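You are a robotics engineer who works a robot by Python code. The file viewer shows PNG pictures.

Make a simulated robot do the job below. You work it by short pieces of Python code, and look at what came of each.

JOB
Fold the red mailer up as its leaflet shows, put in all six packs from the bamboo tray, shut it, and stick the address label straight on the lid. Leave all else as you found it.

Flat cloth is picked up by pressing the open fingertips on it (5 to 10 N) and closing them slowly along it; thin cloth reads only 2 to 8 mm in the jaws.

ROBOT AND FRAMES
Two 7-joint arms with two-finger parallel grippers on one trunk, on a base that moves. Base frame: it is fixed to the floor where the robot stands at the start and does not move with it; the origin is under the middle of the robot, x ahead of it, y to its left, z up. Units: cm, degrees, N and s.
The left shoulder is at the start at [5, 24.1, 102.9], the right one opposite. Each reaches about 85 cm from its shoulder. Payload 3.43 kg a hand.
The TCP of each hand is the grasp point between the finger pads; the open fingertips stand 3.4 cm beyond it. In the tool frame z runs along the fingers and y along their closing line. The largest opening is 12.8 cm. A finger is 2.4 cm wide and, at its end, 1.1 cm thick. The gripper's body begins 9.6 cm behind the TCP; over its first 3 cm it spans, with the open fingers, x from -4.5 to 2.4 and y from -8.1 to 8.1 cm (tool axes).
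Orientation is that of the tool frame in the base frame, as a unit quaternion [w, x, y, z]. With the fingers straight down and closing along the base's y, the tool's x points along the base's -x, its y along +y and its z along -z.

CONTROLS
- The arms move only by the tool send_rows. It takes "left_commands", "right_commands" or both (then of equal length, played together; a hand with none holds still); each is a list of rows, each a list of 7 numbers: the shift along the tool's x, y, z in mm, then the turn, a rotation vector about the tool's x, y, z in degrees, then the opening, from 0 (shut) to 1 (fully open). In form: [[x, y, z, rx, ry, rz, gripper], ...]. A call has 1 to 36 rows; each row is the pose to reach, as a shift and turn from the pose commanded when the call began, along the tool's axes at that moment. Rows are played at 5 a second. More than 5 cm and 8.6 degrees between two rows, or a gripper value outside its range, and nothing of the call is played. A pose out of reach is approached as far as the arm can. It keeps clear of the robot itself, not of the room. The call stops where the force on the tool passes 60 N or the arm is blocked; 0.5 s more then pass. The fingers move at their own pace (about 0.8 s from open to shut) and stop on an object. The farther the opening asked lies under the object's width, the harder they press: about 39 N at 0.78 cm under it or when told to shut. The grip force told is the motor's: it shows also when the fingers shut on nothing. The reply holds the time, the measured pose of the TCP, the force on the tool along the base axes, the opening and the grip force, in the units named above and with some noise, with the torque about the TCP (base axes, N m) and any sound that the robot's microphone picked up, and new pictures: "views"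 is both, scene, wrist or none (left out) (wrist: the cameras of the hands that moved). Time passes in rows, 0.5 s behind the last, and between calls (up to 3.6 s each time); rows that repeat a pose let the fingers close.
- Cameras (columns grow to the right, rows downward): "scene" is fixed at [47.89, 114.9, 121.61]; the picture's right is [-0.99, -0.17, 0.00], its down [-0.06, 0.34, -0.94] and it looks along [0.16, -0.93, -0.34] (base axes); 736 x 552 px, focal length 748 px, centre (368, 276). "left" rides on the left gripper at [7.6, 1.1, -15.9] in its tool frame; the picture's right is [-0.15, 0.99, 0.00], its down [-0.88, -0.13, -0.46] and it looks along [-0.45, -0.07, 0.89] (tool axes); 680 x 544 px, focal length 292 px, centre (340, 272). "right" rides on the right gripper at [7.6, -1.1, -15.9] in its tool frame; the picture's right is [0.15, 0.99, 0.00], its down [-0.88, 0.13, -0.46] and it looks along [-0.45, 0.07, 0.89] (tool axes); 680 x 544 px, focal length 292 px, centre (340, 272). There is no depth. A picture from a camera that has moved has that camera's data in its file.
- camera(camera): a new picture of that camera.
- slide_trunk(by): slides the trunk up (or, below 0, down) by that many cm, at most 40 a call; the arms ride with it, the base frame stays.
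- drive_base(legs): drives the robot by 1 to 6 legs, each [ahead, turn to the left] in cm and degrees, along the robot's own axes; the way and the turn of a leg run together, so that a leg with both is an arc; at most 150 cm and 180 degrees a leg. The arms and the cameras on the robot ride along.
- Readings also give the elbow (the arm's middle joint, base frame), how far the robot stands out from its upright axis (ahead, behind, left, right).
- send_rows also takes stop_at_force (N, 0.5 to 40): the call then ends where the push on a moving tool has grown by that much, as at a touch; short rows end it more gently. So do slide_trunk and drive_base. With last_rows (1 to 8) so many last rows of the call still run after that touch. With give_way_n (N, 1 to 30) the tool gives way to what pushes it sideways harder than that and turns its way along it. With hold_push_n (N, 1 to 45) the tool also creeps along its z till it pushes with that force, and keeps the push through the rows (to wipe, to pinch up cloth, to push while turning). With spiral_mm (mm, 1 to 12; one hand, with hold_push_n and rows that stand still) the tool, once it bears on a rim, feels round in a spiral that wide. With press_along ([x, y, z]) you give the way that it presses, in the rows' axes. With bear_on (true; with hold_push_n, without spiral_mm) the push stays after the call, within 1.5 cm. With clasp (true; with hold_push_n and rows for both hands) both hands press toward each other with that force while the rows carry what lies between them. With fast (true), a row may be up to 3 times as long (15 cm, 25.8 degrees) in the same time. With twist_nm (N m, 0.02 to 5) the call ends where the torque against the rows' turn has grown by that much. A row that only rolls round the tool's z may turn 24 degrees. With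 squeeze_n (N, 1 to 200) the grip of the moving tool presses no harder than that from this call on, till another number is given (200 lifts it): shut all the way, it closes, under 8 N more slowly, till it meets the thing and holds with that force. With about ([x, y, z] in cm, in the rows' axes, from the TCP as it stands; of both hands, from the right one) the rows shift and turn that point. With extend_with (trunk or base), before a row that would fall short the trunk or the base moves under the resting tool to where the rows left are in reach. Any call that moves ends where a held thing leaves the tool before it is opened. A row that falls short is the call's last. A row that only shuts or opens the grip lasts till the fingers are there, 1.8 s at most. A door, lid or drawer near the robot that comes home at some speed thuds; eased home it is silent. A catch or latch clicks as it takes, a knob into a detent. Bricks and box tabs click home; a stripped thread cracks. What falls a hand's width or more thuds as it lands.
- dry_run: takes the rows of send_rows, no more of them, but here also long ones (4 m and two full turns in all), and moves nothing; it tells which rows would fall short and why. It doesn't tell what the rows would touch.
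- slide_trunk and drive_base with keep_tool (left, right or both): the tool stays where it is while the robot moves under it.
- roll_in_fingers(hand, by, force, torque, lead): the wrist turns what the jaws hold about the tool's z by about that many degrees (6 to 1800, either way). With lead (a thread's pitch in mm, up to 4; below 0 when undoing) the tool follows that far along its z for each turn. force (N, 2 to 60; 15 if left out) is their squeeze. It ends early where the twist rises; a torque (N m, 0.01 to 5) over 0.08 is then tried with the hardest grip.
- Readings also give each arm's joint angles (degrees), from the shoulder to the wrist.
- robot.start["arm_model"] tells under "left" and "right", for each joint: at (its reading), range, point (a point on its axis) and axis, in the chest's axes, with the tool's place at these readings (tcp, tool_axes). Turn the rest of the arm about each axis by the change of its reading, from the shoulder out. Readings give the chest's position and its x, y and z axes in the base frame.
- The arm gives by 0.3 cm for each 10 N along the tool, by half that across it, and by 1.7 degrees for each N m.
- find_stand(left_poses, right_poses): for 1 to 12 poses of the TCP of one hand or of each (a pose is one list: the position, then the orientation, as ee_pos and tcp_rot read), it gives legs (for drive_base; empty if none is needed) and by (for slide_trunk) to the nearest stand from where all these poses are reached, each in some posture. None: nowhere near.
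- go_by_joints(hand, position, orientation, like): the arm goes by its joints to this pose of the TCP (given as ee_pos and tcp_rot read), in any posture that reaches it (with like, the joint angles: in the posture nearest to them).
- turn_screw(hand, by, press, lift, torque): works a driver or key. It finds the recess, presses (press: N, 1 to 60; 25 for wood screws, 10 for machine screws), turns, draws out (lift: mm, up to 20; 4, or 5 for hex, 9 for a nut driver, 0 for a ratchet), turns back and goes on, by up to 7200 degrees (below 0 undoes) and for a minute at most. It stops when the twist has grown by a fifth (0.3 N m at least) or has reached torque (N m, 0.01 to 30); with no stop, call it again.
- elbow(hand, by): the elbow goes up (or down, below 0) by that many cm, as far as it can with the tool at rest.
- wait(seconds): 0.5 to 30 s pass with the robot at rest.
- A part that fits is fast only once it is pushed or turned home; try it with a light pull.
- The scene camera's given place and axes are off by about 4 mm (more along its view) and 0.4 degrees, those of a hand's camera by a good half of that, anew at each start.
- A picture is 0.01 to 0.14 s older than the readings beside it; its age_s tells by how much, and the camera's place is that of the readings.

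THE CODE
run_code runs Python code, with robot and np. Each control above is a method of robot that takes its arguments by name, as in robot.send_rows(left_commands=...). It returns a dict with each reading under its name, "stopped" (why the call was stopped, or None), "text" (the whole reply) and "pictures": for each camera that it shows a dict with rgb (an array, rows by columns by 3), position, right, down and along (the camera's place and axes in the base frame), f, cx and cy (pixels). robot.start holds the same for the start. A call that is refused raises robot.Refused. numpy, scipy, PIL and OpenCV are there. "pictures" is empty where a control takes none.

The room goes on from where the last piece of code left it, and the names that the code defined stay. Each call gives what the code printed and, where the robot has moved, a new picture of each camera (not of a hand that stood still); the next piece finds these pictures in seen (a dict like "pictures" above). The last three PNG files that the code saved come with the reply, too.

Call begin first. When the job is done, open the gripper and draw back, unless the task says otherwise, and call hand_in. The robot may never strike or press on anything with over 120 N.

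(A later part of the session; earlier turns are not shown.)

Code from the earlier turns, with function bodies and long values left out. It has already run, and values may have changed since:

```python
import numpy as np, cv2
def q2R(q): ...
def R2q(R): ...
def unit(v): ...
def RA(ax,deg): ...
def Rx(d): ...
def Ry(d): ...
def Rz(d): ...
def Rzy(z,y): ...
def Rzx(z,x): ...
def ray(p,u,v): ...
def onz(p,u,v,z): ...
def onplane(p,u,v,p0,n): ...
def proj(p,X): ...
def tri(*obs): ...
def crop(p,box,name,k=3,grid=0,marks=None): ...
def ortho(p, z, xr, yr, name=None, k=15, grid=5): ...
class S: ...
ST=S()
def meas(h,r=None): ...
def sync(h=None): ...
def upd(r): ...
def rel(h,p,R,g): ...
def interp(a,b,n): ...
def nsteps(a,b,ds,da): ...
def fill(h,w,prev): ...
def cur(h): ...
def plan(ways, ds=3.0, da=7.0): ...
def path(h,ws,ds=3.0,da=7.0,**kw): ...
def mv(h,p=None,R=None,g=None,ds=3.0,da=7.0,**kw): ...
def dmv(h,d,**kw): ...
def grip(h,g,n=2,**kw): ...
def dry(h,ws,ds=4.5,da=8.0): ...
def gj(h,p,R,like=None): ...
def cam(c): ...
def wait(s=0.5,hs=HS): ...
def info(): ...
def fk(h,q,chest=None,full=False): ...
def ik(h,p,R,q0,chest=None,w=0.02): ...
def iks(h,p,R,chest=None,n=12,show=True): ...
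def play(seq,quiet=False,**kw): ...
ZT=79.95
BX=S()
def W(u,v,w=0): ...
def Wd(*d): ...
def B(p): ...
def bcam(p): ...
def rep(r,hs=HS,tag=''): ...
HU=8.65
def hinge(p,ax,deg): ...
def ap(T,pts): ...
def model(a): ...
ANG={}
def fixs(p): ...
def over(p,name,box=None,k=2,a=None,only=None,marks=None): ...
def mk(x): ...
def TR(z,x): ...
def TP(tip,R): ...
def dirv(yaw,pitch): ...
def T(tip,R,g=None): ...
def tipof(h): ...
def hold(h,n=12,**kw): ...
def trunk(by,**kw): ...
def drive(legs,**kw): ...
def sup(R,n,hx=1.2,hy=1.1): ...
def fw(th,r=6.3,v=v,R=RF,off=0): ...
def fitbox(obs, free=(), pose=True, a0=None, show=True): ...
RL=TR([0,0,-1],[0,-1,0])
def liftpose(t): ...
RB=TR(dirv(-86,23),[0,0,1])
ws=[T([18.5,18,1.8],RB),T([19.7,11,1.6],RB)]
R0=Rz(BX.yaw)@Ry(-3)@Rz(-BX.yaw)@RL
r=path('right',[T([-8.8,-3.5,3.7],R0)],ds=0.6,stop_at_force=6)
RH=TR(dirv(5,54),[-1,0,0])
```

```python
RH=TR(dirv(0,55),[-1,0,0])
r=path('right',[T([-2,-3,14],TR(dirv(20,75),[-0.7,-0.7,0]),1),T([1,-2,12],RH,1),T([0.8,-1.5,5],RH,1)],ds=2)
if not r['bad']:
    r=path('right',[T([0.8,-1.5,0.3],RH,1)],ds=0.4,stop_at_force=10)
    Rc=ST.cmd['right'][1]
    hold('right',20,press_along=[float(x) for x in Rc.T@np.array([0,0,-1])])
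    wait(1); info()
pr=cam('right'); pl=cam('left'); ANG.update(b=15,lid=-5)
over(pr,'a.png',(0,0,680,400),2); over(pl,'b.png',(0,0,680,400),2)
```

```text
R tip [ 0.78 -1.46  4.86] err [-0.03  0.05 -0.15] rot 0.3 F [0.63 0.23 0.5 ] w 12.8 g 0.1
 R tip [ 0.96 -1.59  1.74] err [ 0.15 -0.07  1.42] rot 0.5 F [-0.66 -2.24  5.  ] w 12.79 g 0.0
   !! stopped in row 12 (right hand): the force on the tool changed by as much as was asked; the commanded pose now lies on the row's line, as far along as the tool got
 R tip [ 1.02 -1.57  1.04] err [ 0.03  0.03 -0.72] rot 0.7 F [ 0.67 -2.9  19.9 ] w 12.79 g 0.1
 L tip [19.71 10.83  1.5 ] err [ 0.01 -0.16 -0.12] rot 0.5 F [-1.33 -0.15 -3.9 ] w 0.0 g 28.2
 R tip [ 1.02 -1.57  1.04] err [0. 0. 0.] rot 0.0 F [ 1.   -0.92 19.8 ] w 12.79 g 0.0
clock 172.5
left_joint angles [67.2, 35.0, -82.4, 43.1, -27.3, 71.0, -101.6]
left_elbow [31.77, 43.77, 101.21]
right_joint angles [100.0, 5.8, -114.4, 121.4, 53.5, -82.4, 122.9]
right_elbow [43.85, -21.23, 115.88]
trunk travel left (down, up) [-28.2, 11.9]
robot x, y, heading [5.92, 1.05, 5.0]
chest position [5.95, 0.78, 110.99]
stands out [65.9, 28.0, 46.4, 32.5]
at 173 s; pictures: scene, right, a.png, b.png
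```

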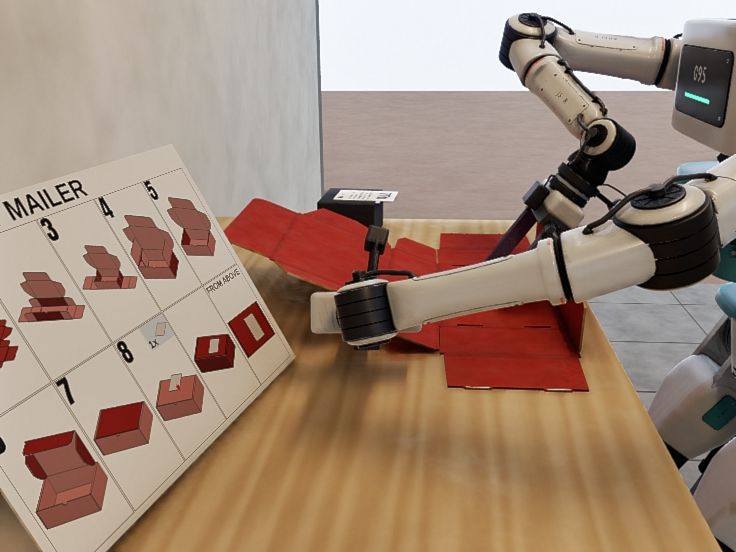

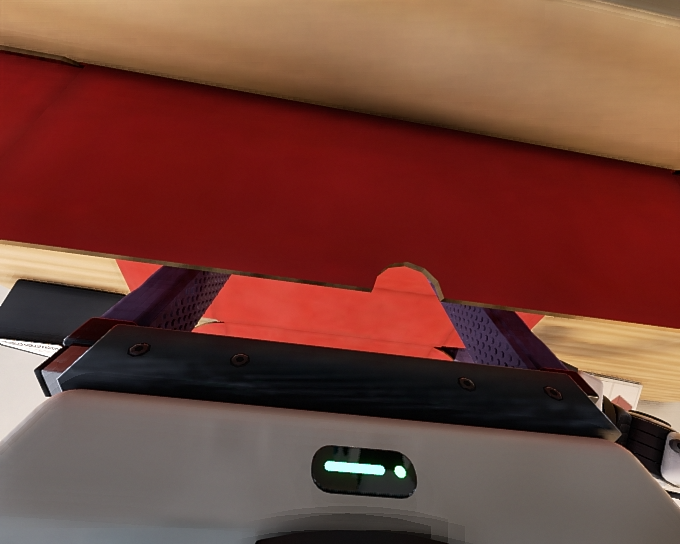

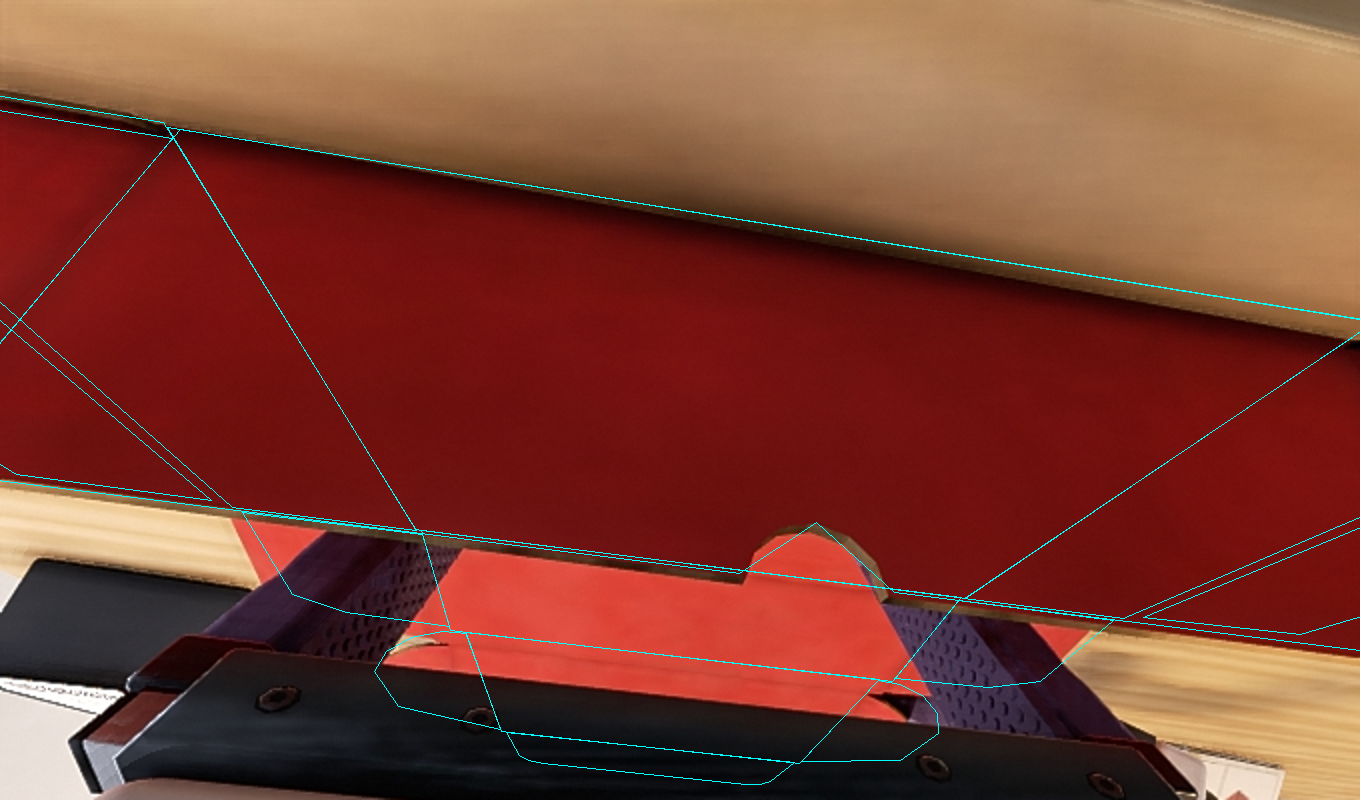

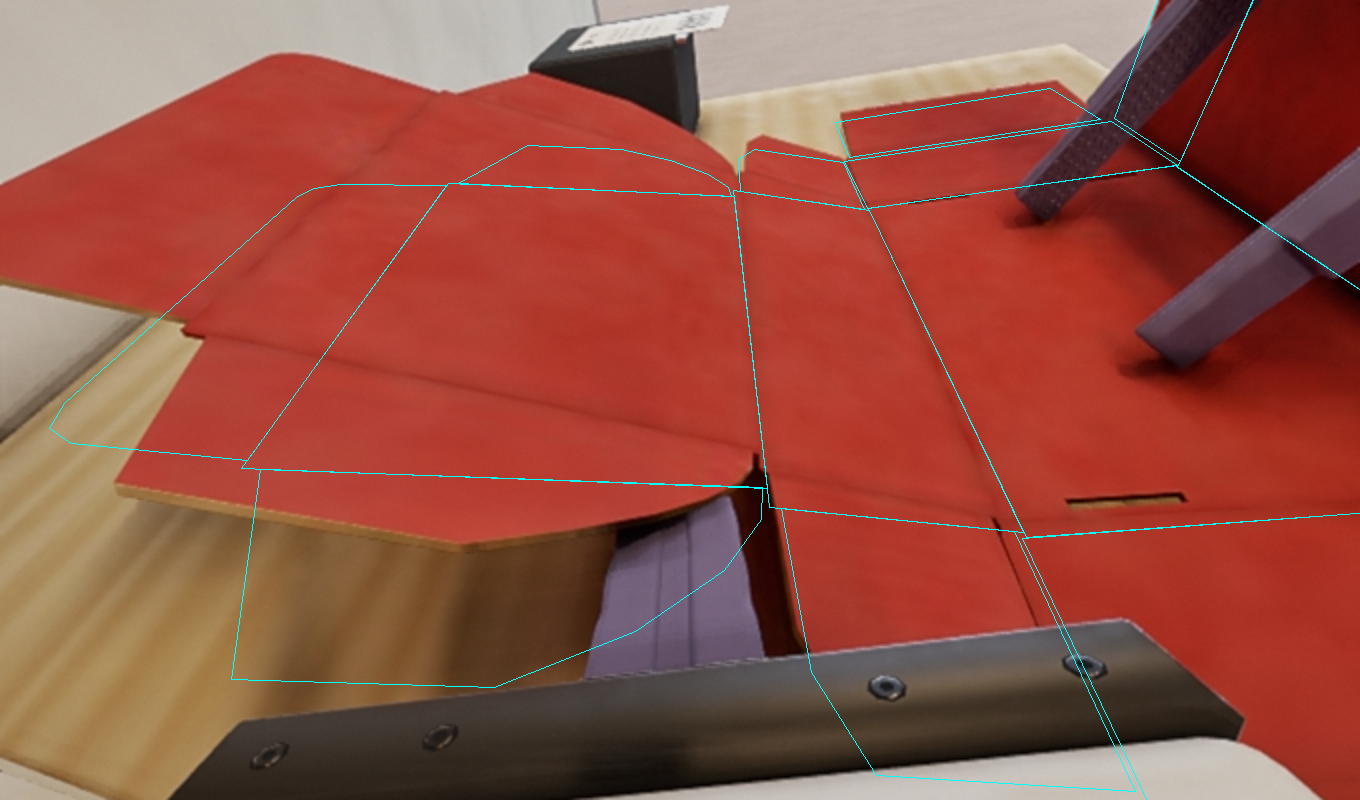

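```python
ps=cam('scene')
fitbox([(pl,1127/2,499/2,(4.6,12.72,.25)),(pl,995/2,518/2,(8.75,13.1,.25)),(ps,447,386,(8.1,30.4,.25)),(ps,589,390,(-8.1,30.4,.25)),(ps,440,234,(8.1,-30.4,.25)),(pr,408,264,(-8.8,0,7.4))])
r=upd(robot.elbow(hand='right',by=-14)); rep(r,['right']); info()
sync('right'); hold('right',20,press_along=[float(x) for x in ST.cmd['right'][1].T@np.array([0,0,-1])])
print(tipof('left'))
def bw(th,r=11,v=11,R=None,off=0):
    R=RB if R is None else R
    t=np.radians(th); e=np.array([np.cos(t),0,np.sin(t)]); n=np.array([-np.sin(t),0,np.cos(t)])
    return T(np.array([HU,v,0.25])+r*e-(sup(R,n)+0.25+off)*n,R)
for th in (15,20,30): print(B(bw(th)[0]+3.4*RB[:,2]))
dry('left',[bw(t) for t in range(20,131,10)])
```

```text
o [47.11  6.19 79.95] yaw 5.07 {} res [-0.1  4.2  0.2  2.9 -1.9 -1.  -1.7 -0.4  0.8  0.9 -1.9 -3.5]
 R tip [ 0.81 -1.31  1.05] err [ 0.04 -0.01  0.01] rot 0.0 F [-0.25 -1.68 17.6 ] w 12.79 g 0.1
clock 173.7
left_joint angles [67.8, 34.9, -83.7, 42.7, -26.1, 71.1, -102.0]
left_elbow [32.04, 43.64, 101.4]
right_joint angles [74.1, 12.4, -94.2, 121.3, 38.1, -102.0, 104.0]
right_elbow [43.2, -24.77, 102.58]
trunk travel left (down, up) [-28.2, 11.9]
robot x, y, heading [5.93, 1.05, 5.0]
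chest position [5.99, 0.78, 111.04]
stands out [65.9, 28.0, 46.2, 34.7]
 R tip [ 0.8  -1.32  1.04] err [-0.01  0.   -0.01] rot 0.1 F [-0.64 -1.55 20.5 ] w 12.79 g 0.0
[19.11 11.77  1.6 ]
[19.69 11.    1.56]
[19.55 11.    2.46]
[19.04 11.    4.25]
every row is in reach
at 176 s; pictures: scene
```

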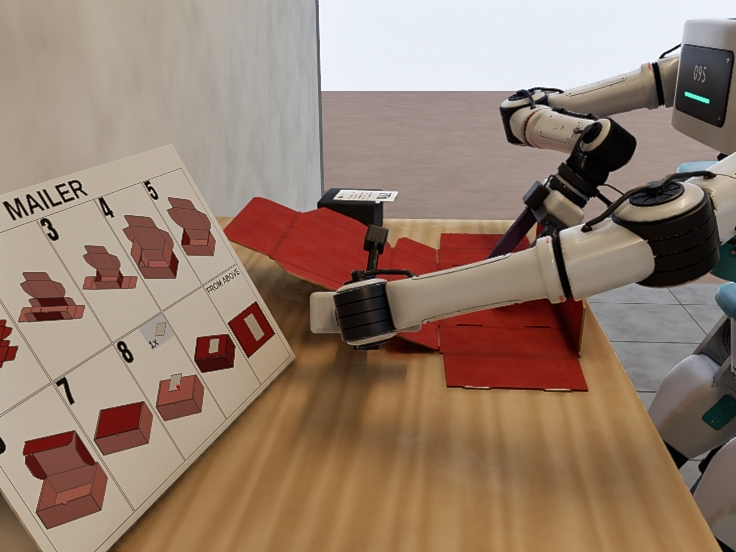

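```python
for a,b in ((20,40),(45,65),(70,90)):
    r=path('left',[bw(t,r=10.7,v=11.2) for t in range(a,b+1,5)],ds=0.8,quiet=True); wait(1)
    if r['bad']: break
ANG.update(b=85,lid=5)
over(cam('left'),'b.png',(0,0,680,400),2)
```

```text
L tip [17.83 11.34  5.22] err [-0.16  0.13 -0.55] rot 0.2 F [-2.14  1.9  -8.8 ] w 0.0 g 28.1
 R tip [ 1.16 -1.53  1.1 ] err [ 0.35 -0.15  0.04] rot 1.1 F [ 3.07 -3.89 19.2 ] w 12.8 g 0.0
 L tip [14.62 11.25  8.94] err [-0.09  0.05 -0.31] rot 0.3 F [ 2.34  0.29 -2.6 ] w 0.0 g 28.1
 R tip [ 0.95 -1.51  1.06] err [ 0.15 -0.16  0.01] rot 0.6 F [ 0.62 -3.17 19.2 ] w 12.8 g 0.1
 L tip [10.01 11.14 11.04] err [-0.05 -0.06  0.08] rot 0.5 F [ 2.92  0.14 -1.9 ] w 0.0 g 27.8
 R tip [ 0.92 -1.48  1.06] err [ 0.12 -0.14  0.01] rot 0.4 F [ 1.29 -3.53 20.1 ] w 12.8 g 0.1
at 186 s; pictures: scene, left, b.png
```

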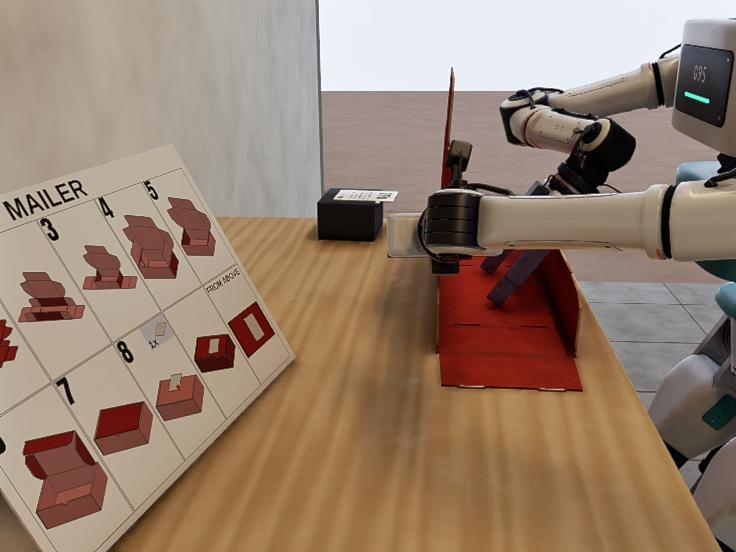

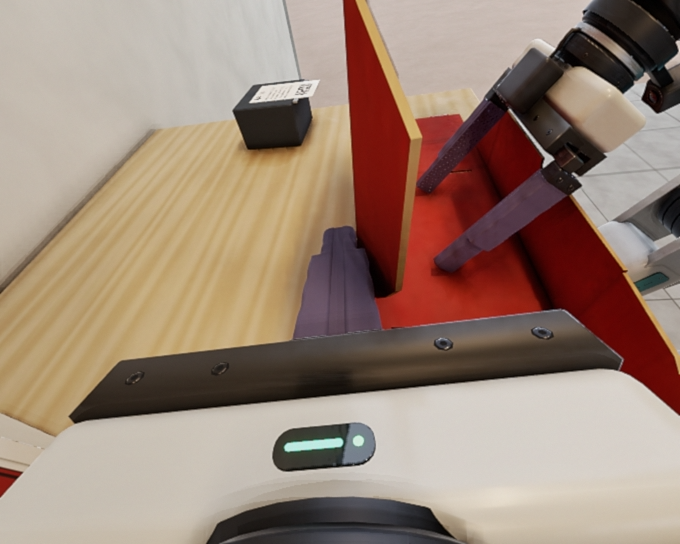

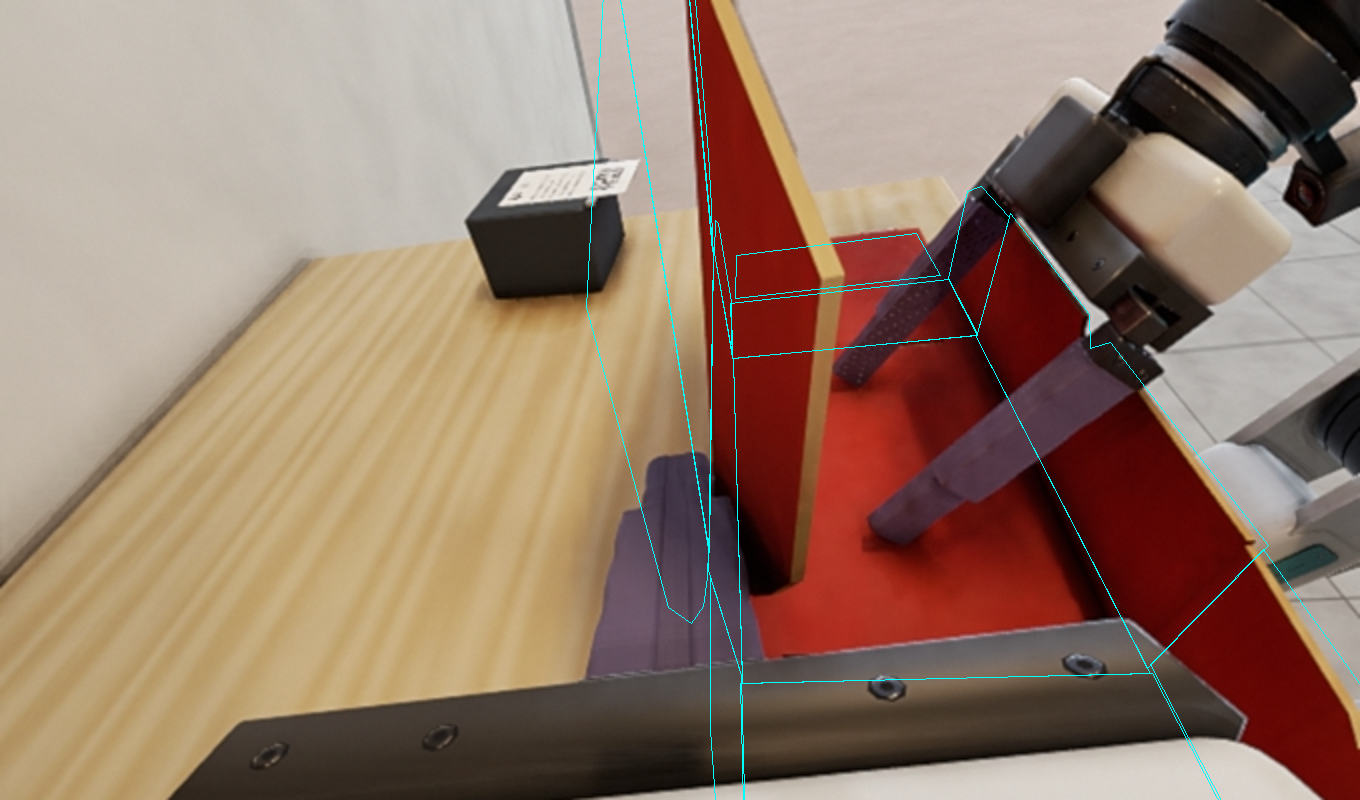

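```python
ps=seen['scene']; pl=seen['left']
fitbox([(ps,441.5,385,(8.1,30.4,.25)),(ps,582.5,390,(-8.1,30.4,.25)),(ps,466,324.5,(4.6,12.72,.25)),(ps,535,326,(-4.6,12.72,.25)),(pl,460,115,(-8.1,-30.4,.25))])
r=path('left',[bw(80,r=10.2,v=11.2),bw(80,r=8.5,v=11.2),bw(88,r=7,v=11.2)],ds=0.6); 
r=path('left',[bw(t,r=7,v=11.2) for t in range(92,123,5)],ds=0.5,quiet=True); wait(1.5)
ANG.update(b=122,lid=0)
over(cam('left'),'a.png',(0,0,680,400),2); over(cam('scene'),'b.png',(330,50,700,410),3)
r=path('left',[bw(t,r=7,v=11.2) for t in range(115,69,-5)],ds=0.6,quiet=True); wait(1)
ANG.update(b=88,lid=0)
over(cam('scene'),'c.png',(330,50,700,410),3)
```

```text
o [47.22  6.11 79.95] yaw 4.32 {} res [-0.6 -0.9  0.5 -0.5  0.9 -0.  -0.5  0.6 -0.2  1.5]
 L tip [10.41 11.12  7.68] err [ 0.15 -0.06  0.46] rot 0.4 F [2.55 1.91 7.7 ] w 0.0 g 27.7
 L tip [ 6.51 11.06  6.92] err [ 0.02 -0.14 -0.23] rot 0.5 F [ 3.69  1.03 -0.7 ] w 0.0 g 27.7
 R tip [ 0.75 -1.31  1.14] err [ 0.03 -0.1   0.09] rot 0.2 F [ 0.13 -2.22 19.9 ] w 12.8 g 0.1
 L tip [12.79 11.18  7.02] err [0.22 0.01 0.71] rot 0.6 F [ 2.86 -0.62 12.3 ] w 0.0 g 27.5
 R tip [ 0.74 -1.32  1.14] err [ 0.02 -0.1   0.09] rot 0.1 F [ 0.62 -2.35 18.8 ] w 12.8 g 0.0
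at 197 s; pictures: scene, left, a.png, b.png, c.png
```

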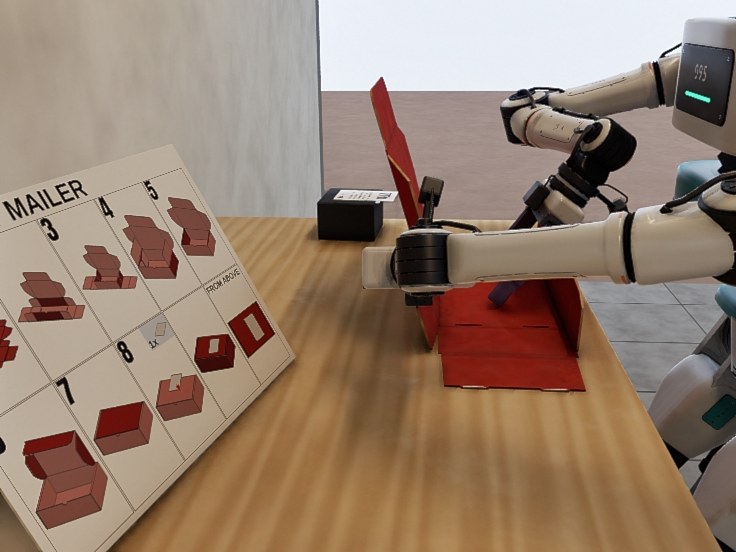

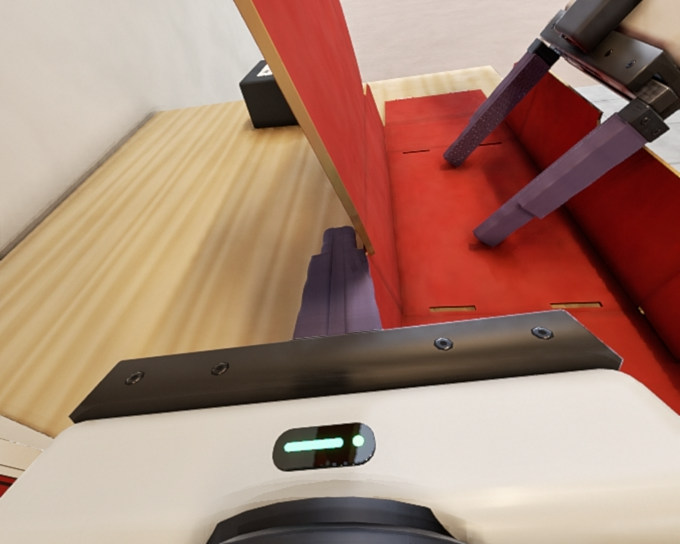

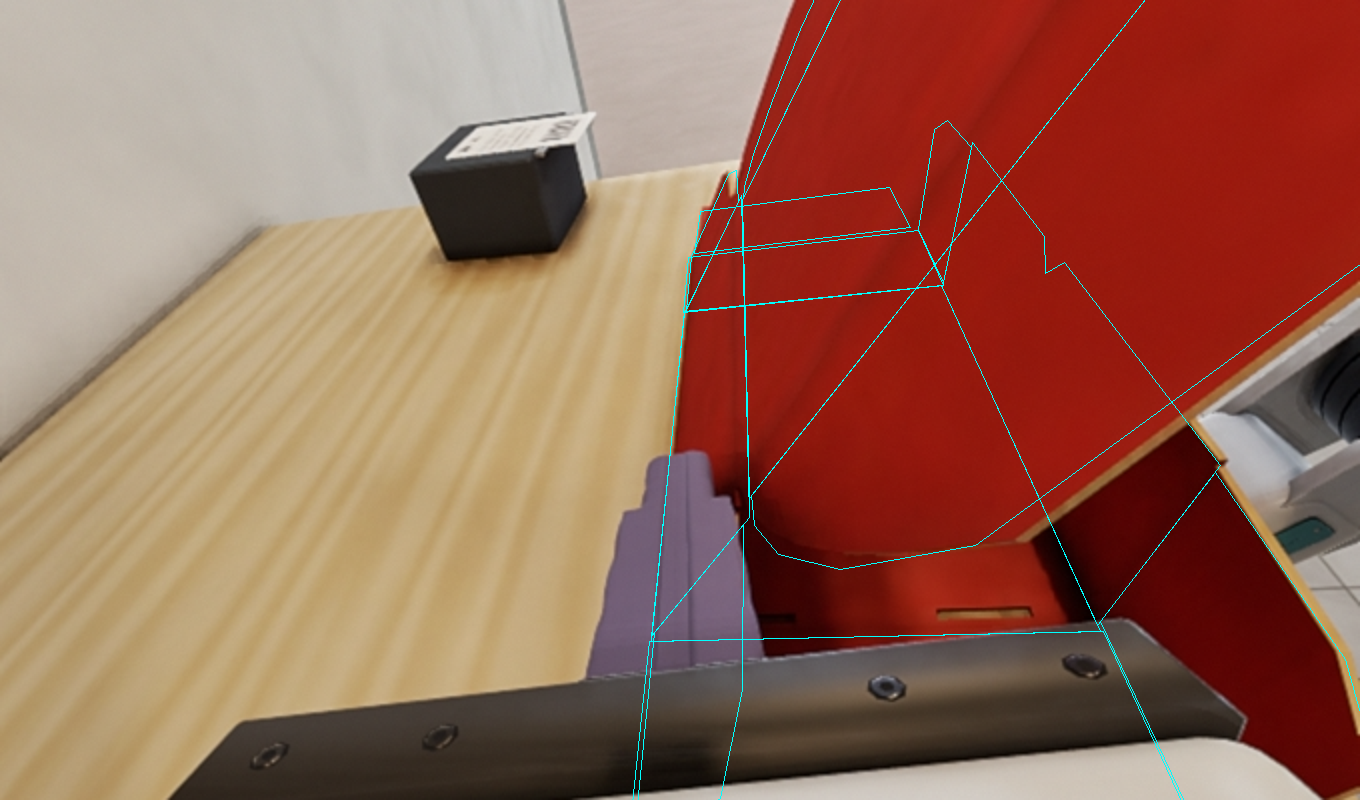

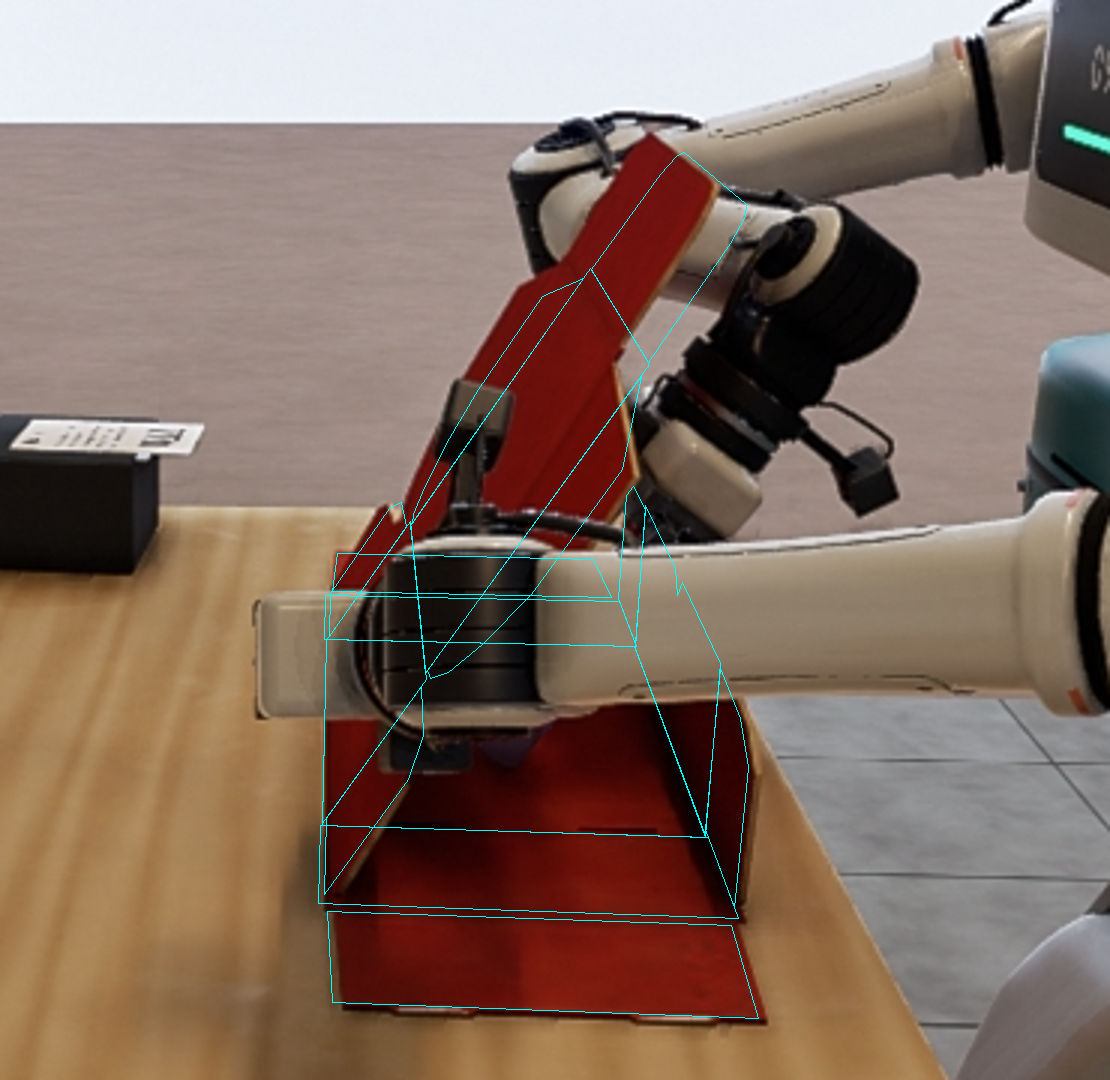

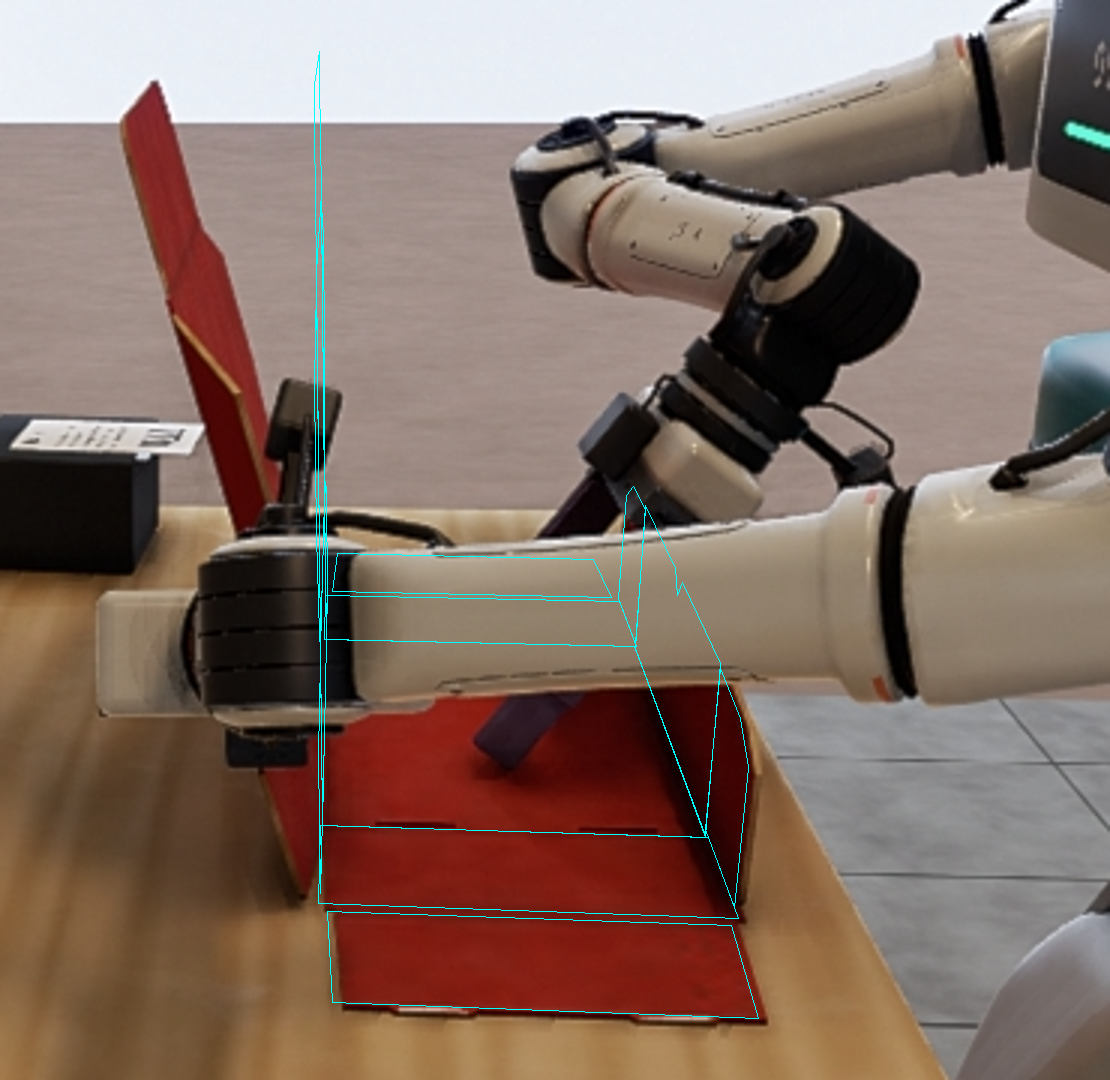

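```python
r=path('left',[T([12.6,11.5,8.3],RB),T([13.5,16,11],RB),T([12,20,13],RB)],ds=0.6); wait(1)
over(cam('scene'),'c.png',(330,50,700,410),3); over(cam('left'),'a.png',(0,0,680,400),2)
```

```text
L tip [12.11 19.92 12.72] err [ 0.1  -0.06 -0.3 ] rot 0.4 F [ 0.4  -0.03  0.2 ] w 0.0 g 28.3
 L tip [12.09 19.96 12.76] err [ 0.08 -0.03 -0.26] rot 0.4 F [0.99 1.13 0.  ] w 0.0 g 28.1
 R tip [ 0.73 -1.31  1.13] err [ 0.02 -0.1   0.09] rot 0.2 F [ 0.79 -2.87 19.7 ] w 12.8 g 0.0
at 203 s; pictures: scene, left, c.png, a.png
```

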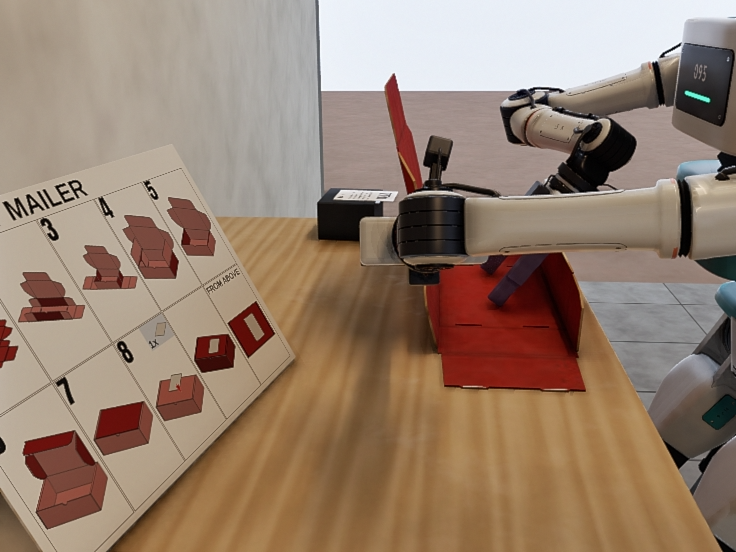

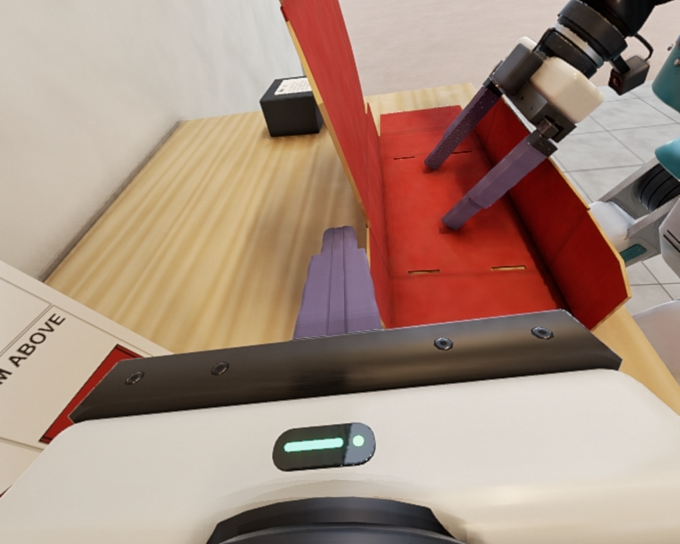

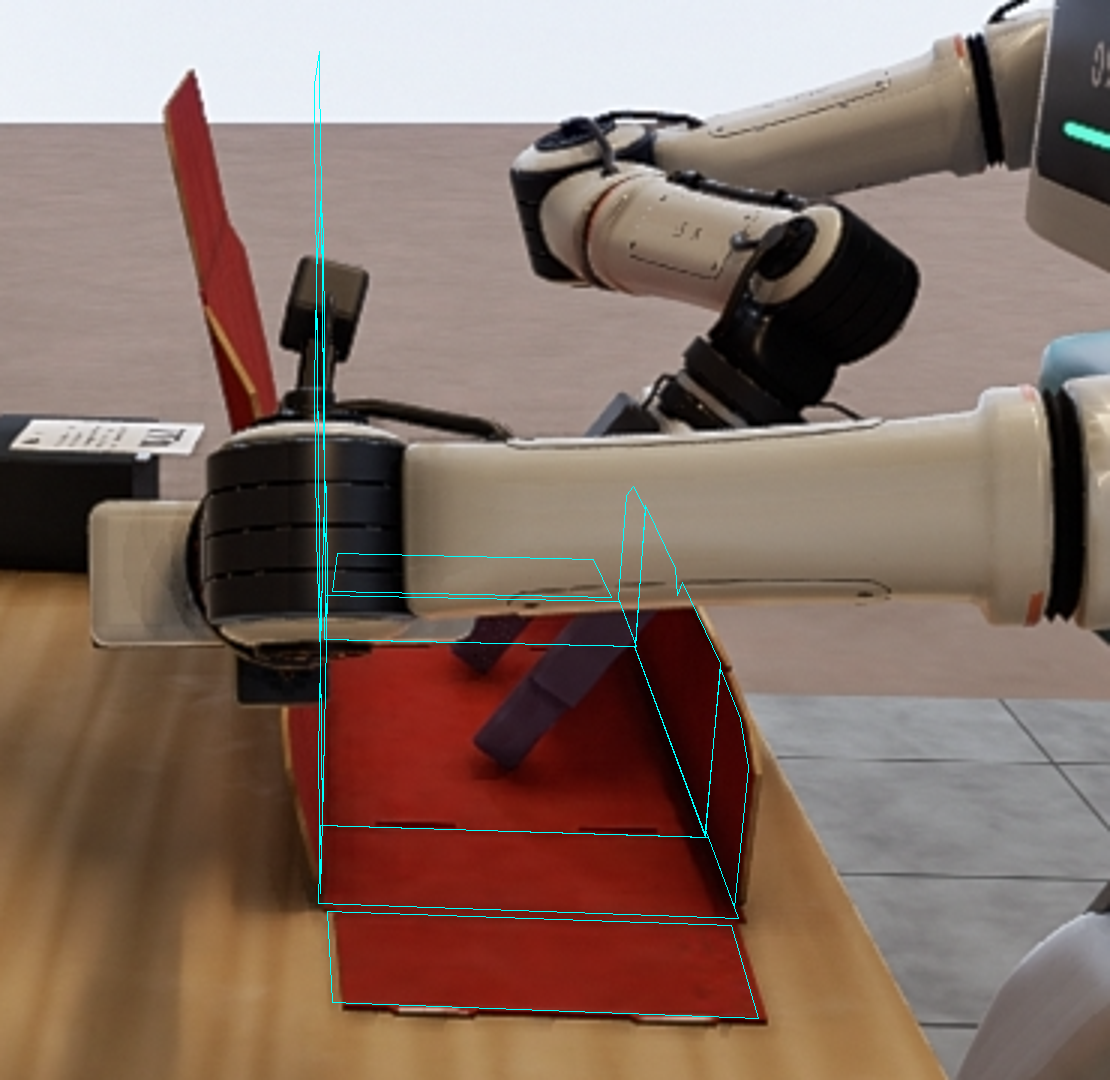

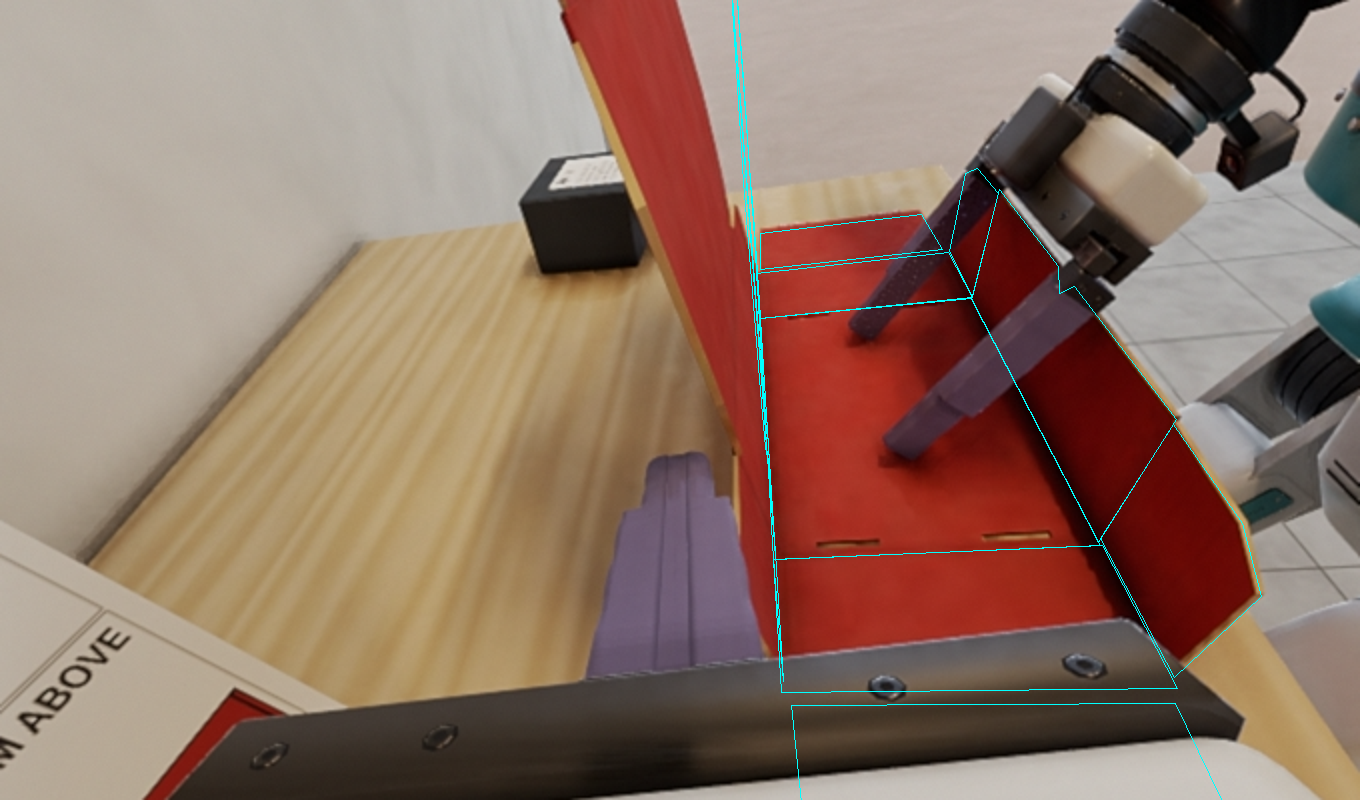

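```python
RB=TR(dirv(-90,35),[0,0,1])
r=path('left',[T([14.5,20,12],RB),T([14.5,11.2,8.5],RB),bw(72,r=6.8,v=11.2)],ds=1); 
if not r['bad']:
  r=path('left',[bw(t,r=6.8,v=11.2) for t in list(range(80,131,5))+[132]],ds=0.5,quiet=True); wait(1.5)
  ANG.update(b=130,lid=-10)
  over(cam('scene'),'b.png',(330,50,700,410),3)
  r=path('left',[bw(t,r=6.8,v=11.2) for t in range(125,69,-5)],ds=0.6,quiet=True); wait(1)
  ANG.update(b=88,lid=0)
  over(cam('scene'),'c.png',(330,50,700,410),3)
```

```text
L tip [12.47 11.11  6.09] err [ 0.2  -0.07 -0.14] rot 0.2 F [ 0.31  0.08 -0.5 ] w 0.0 g 28.1
 L tip [ 5.68 11.15  6.35] err [ 0.27 -0.02 -0.13] rot 0.7 F [ 4.61 -1.35  1.  ] w 0.0 g 27.1
 R tip [ 0.65 -1.12  0.99] err [-0.09  0.08 -0.06] rot 0.2 F [ 0.89 -4.18 20.7 ] w 12.8 g 0.0
 L tip [12.63 11.14  5.95] err [ 0.13 -0.04 -0.15] rot 0.3 F [-0.35 -0.68 -1.  ] w 0.0 g 28.0
 R tip [ 0.65 -1.11  0.99] err [-0.09  0.09 -0.06] rot 0.2 F [-0.06 -3.51 20.2 ] w 12.8 g 0.1
at 218 s; pictures: scene, left, b.png, c.png
```

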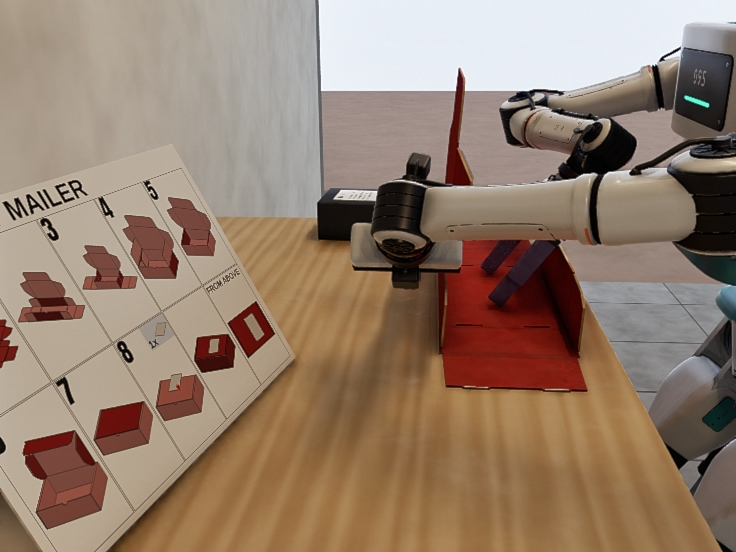

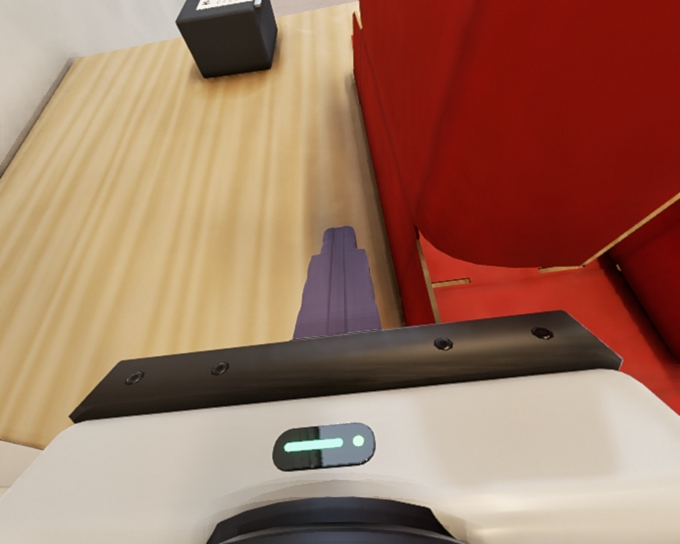

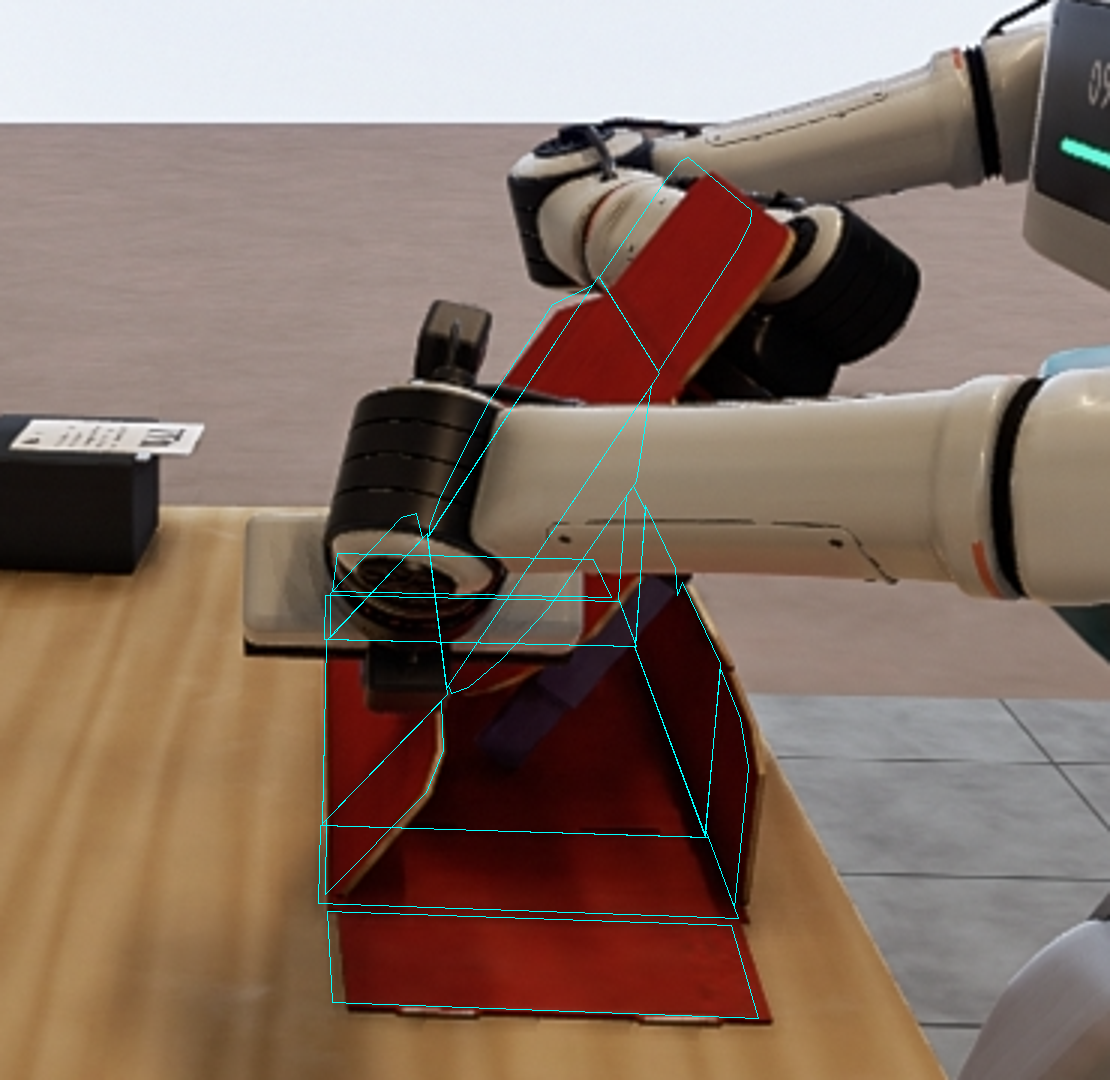

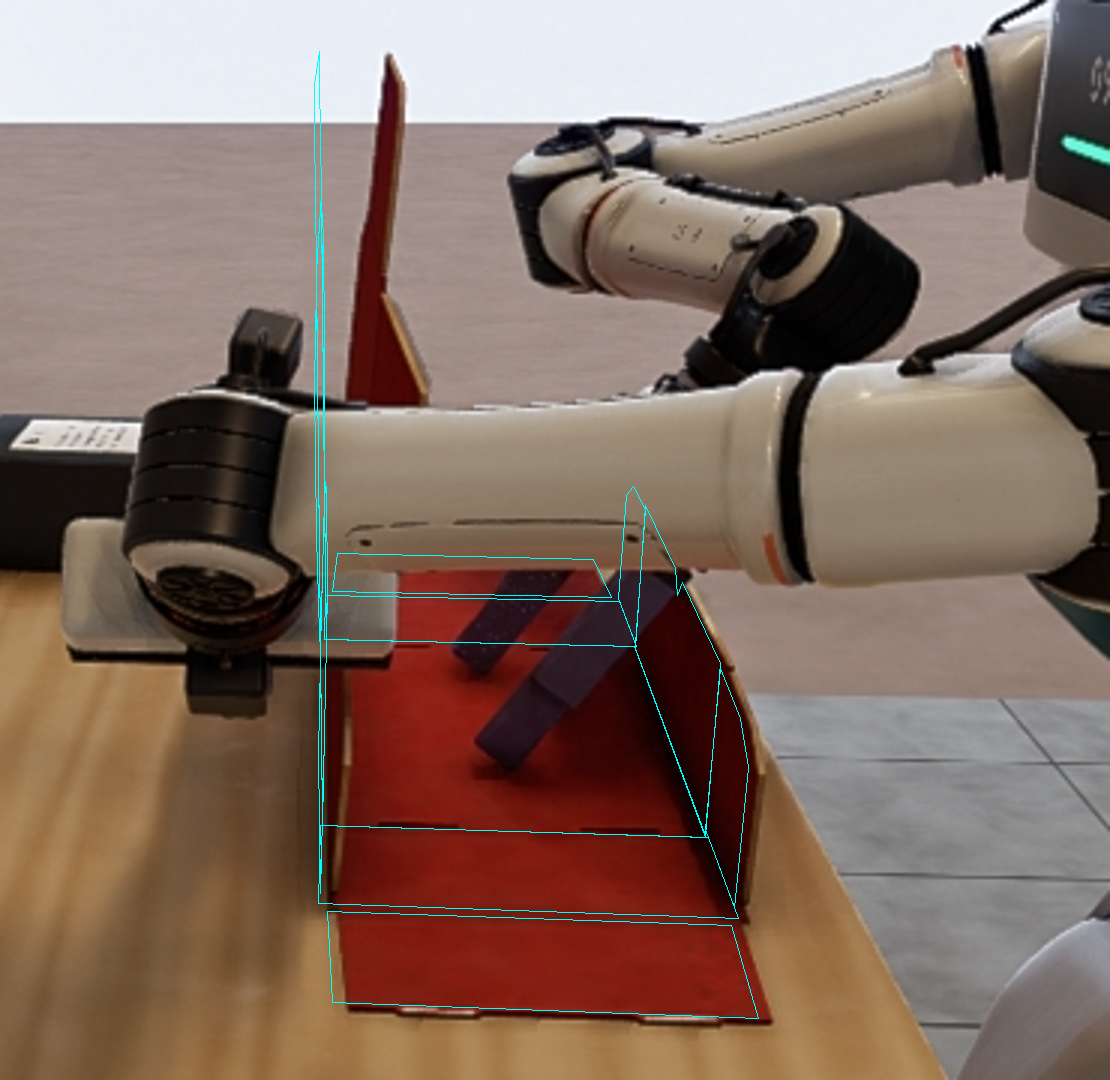

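```python
ps=seen['scene']; pl=seen['left']
fitbox([(ps,445.7,385.7,(8.1,30.4,.25)),(ps,587.3,390.3,(-8.1,30.4,.25)),(ps,469.3,324.7,(4.6,12.72,.25)),(ps,537.3,326.3,(-4.6,12.72,.25)),(pl,560,268.5,(-4.6,12.72,.25))])
ANG.update(b=92,lid=0,f=90,dL=15)
def ear(su,sv,ph,R,r=6,w=4.5,off=0):
    t=np.radians(ph); e=np.array([-su*np.sin(t),sv*np.cos(t),0]); n=np.array([-su*np.cos(t),-sv*np.sin(t),0])
    return T(np.array([su*HU,sv*13.05,w])+r*e-(sup(R,n)+0.3+off)*n,R)
RB=TR(dirv(-90,35),[0,0,1])
r=path('left',[T([12.5,19,6],RB),ear(1,1,-8,RB)],ds=1)
r=path('left',[ear(1,1,t,RB) for t in range(0,91,10)],ds=0.7); wait(1,['left'])
r=path('left',[ear(1,1,t,RB) for t in range(100,121,10)],ds=0.7); wait(1,['left'])
ANG['ebL']=120
over(cam('left'),'a.png',(0,0,680,400),2)
r=path('left',[ear(1,1,t,RB) for t in range(110,59,-10)],ds=0.7); r=path('left',[T([2,22,9],RB)])
ANG['ebL']=88
over(cam('left'),'b.png',(0,0,680,400),2)
```

```text
o [47.29  6.19 79.95] yaw 5.48 {} res [-0.2 -0.5  0.3 -1.  -1.1  0.3 -1.5  0.3  1.4 -0.2]
 L tip [11.   18.62  4.42] err [ 0.06 -0.16 -0.09] rot 0.4 F [ 0.74 -0.67  0.  ] w 0.0 g 28.3
 L tip [ 3.24 15.04  4.46] err [ 0.41  1.04 -0.03] rot 1.4 F [ 8.19 17.3   3.  ] w 0.0 g 27.5
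 L tip [ 3.29 14.95  4.59] err [0.47 0.95 0.1 ] rot 1.4 F [ 8.37 17.08  3.5 ] w 0.0 g 28.2
 L tip [ 2.76 11.32  4.41] err [ 0.02  0.02 -0.09] rot 0.2 F [-0.06  1.51  0.2 ] w 0.0 g 28.3
 L tip [ 2.79 11.25  4.5 ] err [ 0.06 -0.04 -0.  ] rot 0.2 F [-0.21  0.92 -0.5 ] w 0.0 g 27.8
 L tip [ 4.15 17.33  4.28] err [-0.05  0.03 -0.23] rot 0.3 F [-0.07 -0.7   0.3 ] w 0.0 g 28.7
 L tip [ 2.08 21.9   8.61] err [ 0.07 -0.09 -0.39] rot 0.4 F [ 1.16 -0.51 -0.2 ] w 0.0 g 28.1
at 233 s; pictures: scene, left, a.png, b.png
```

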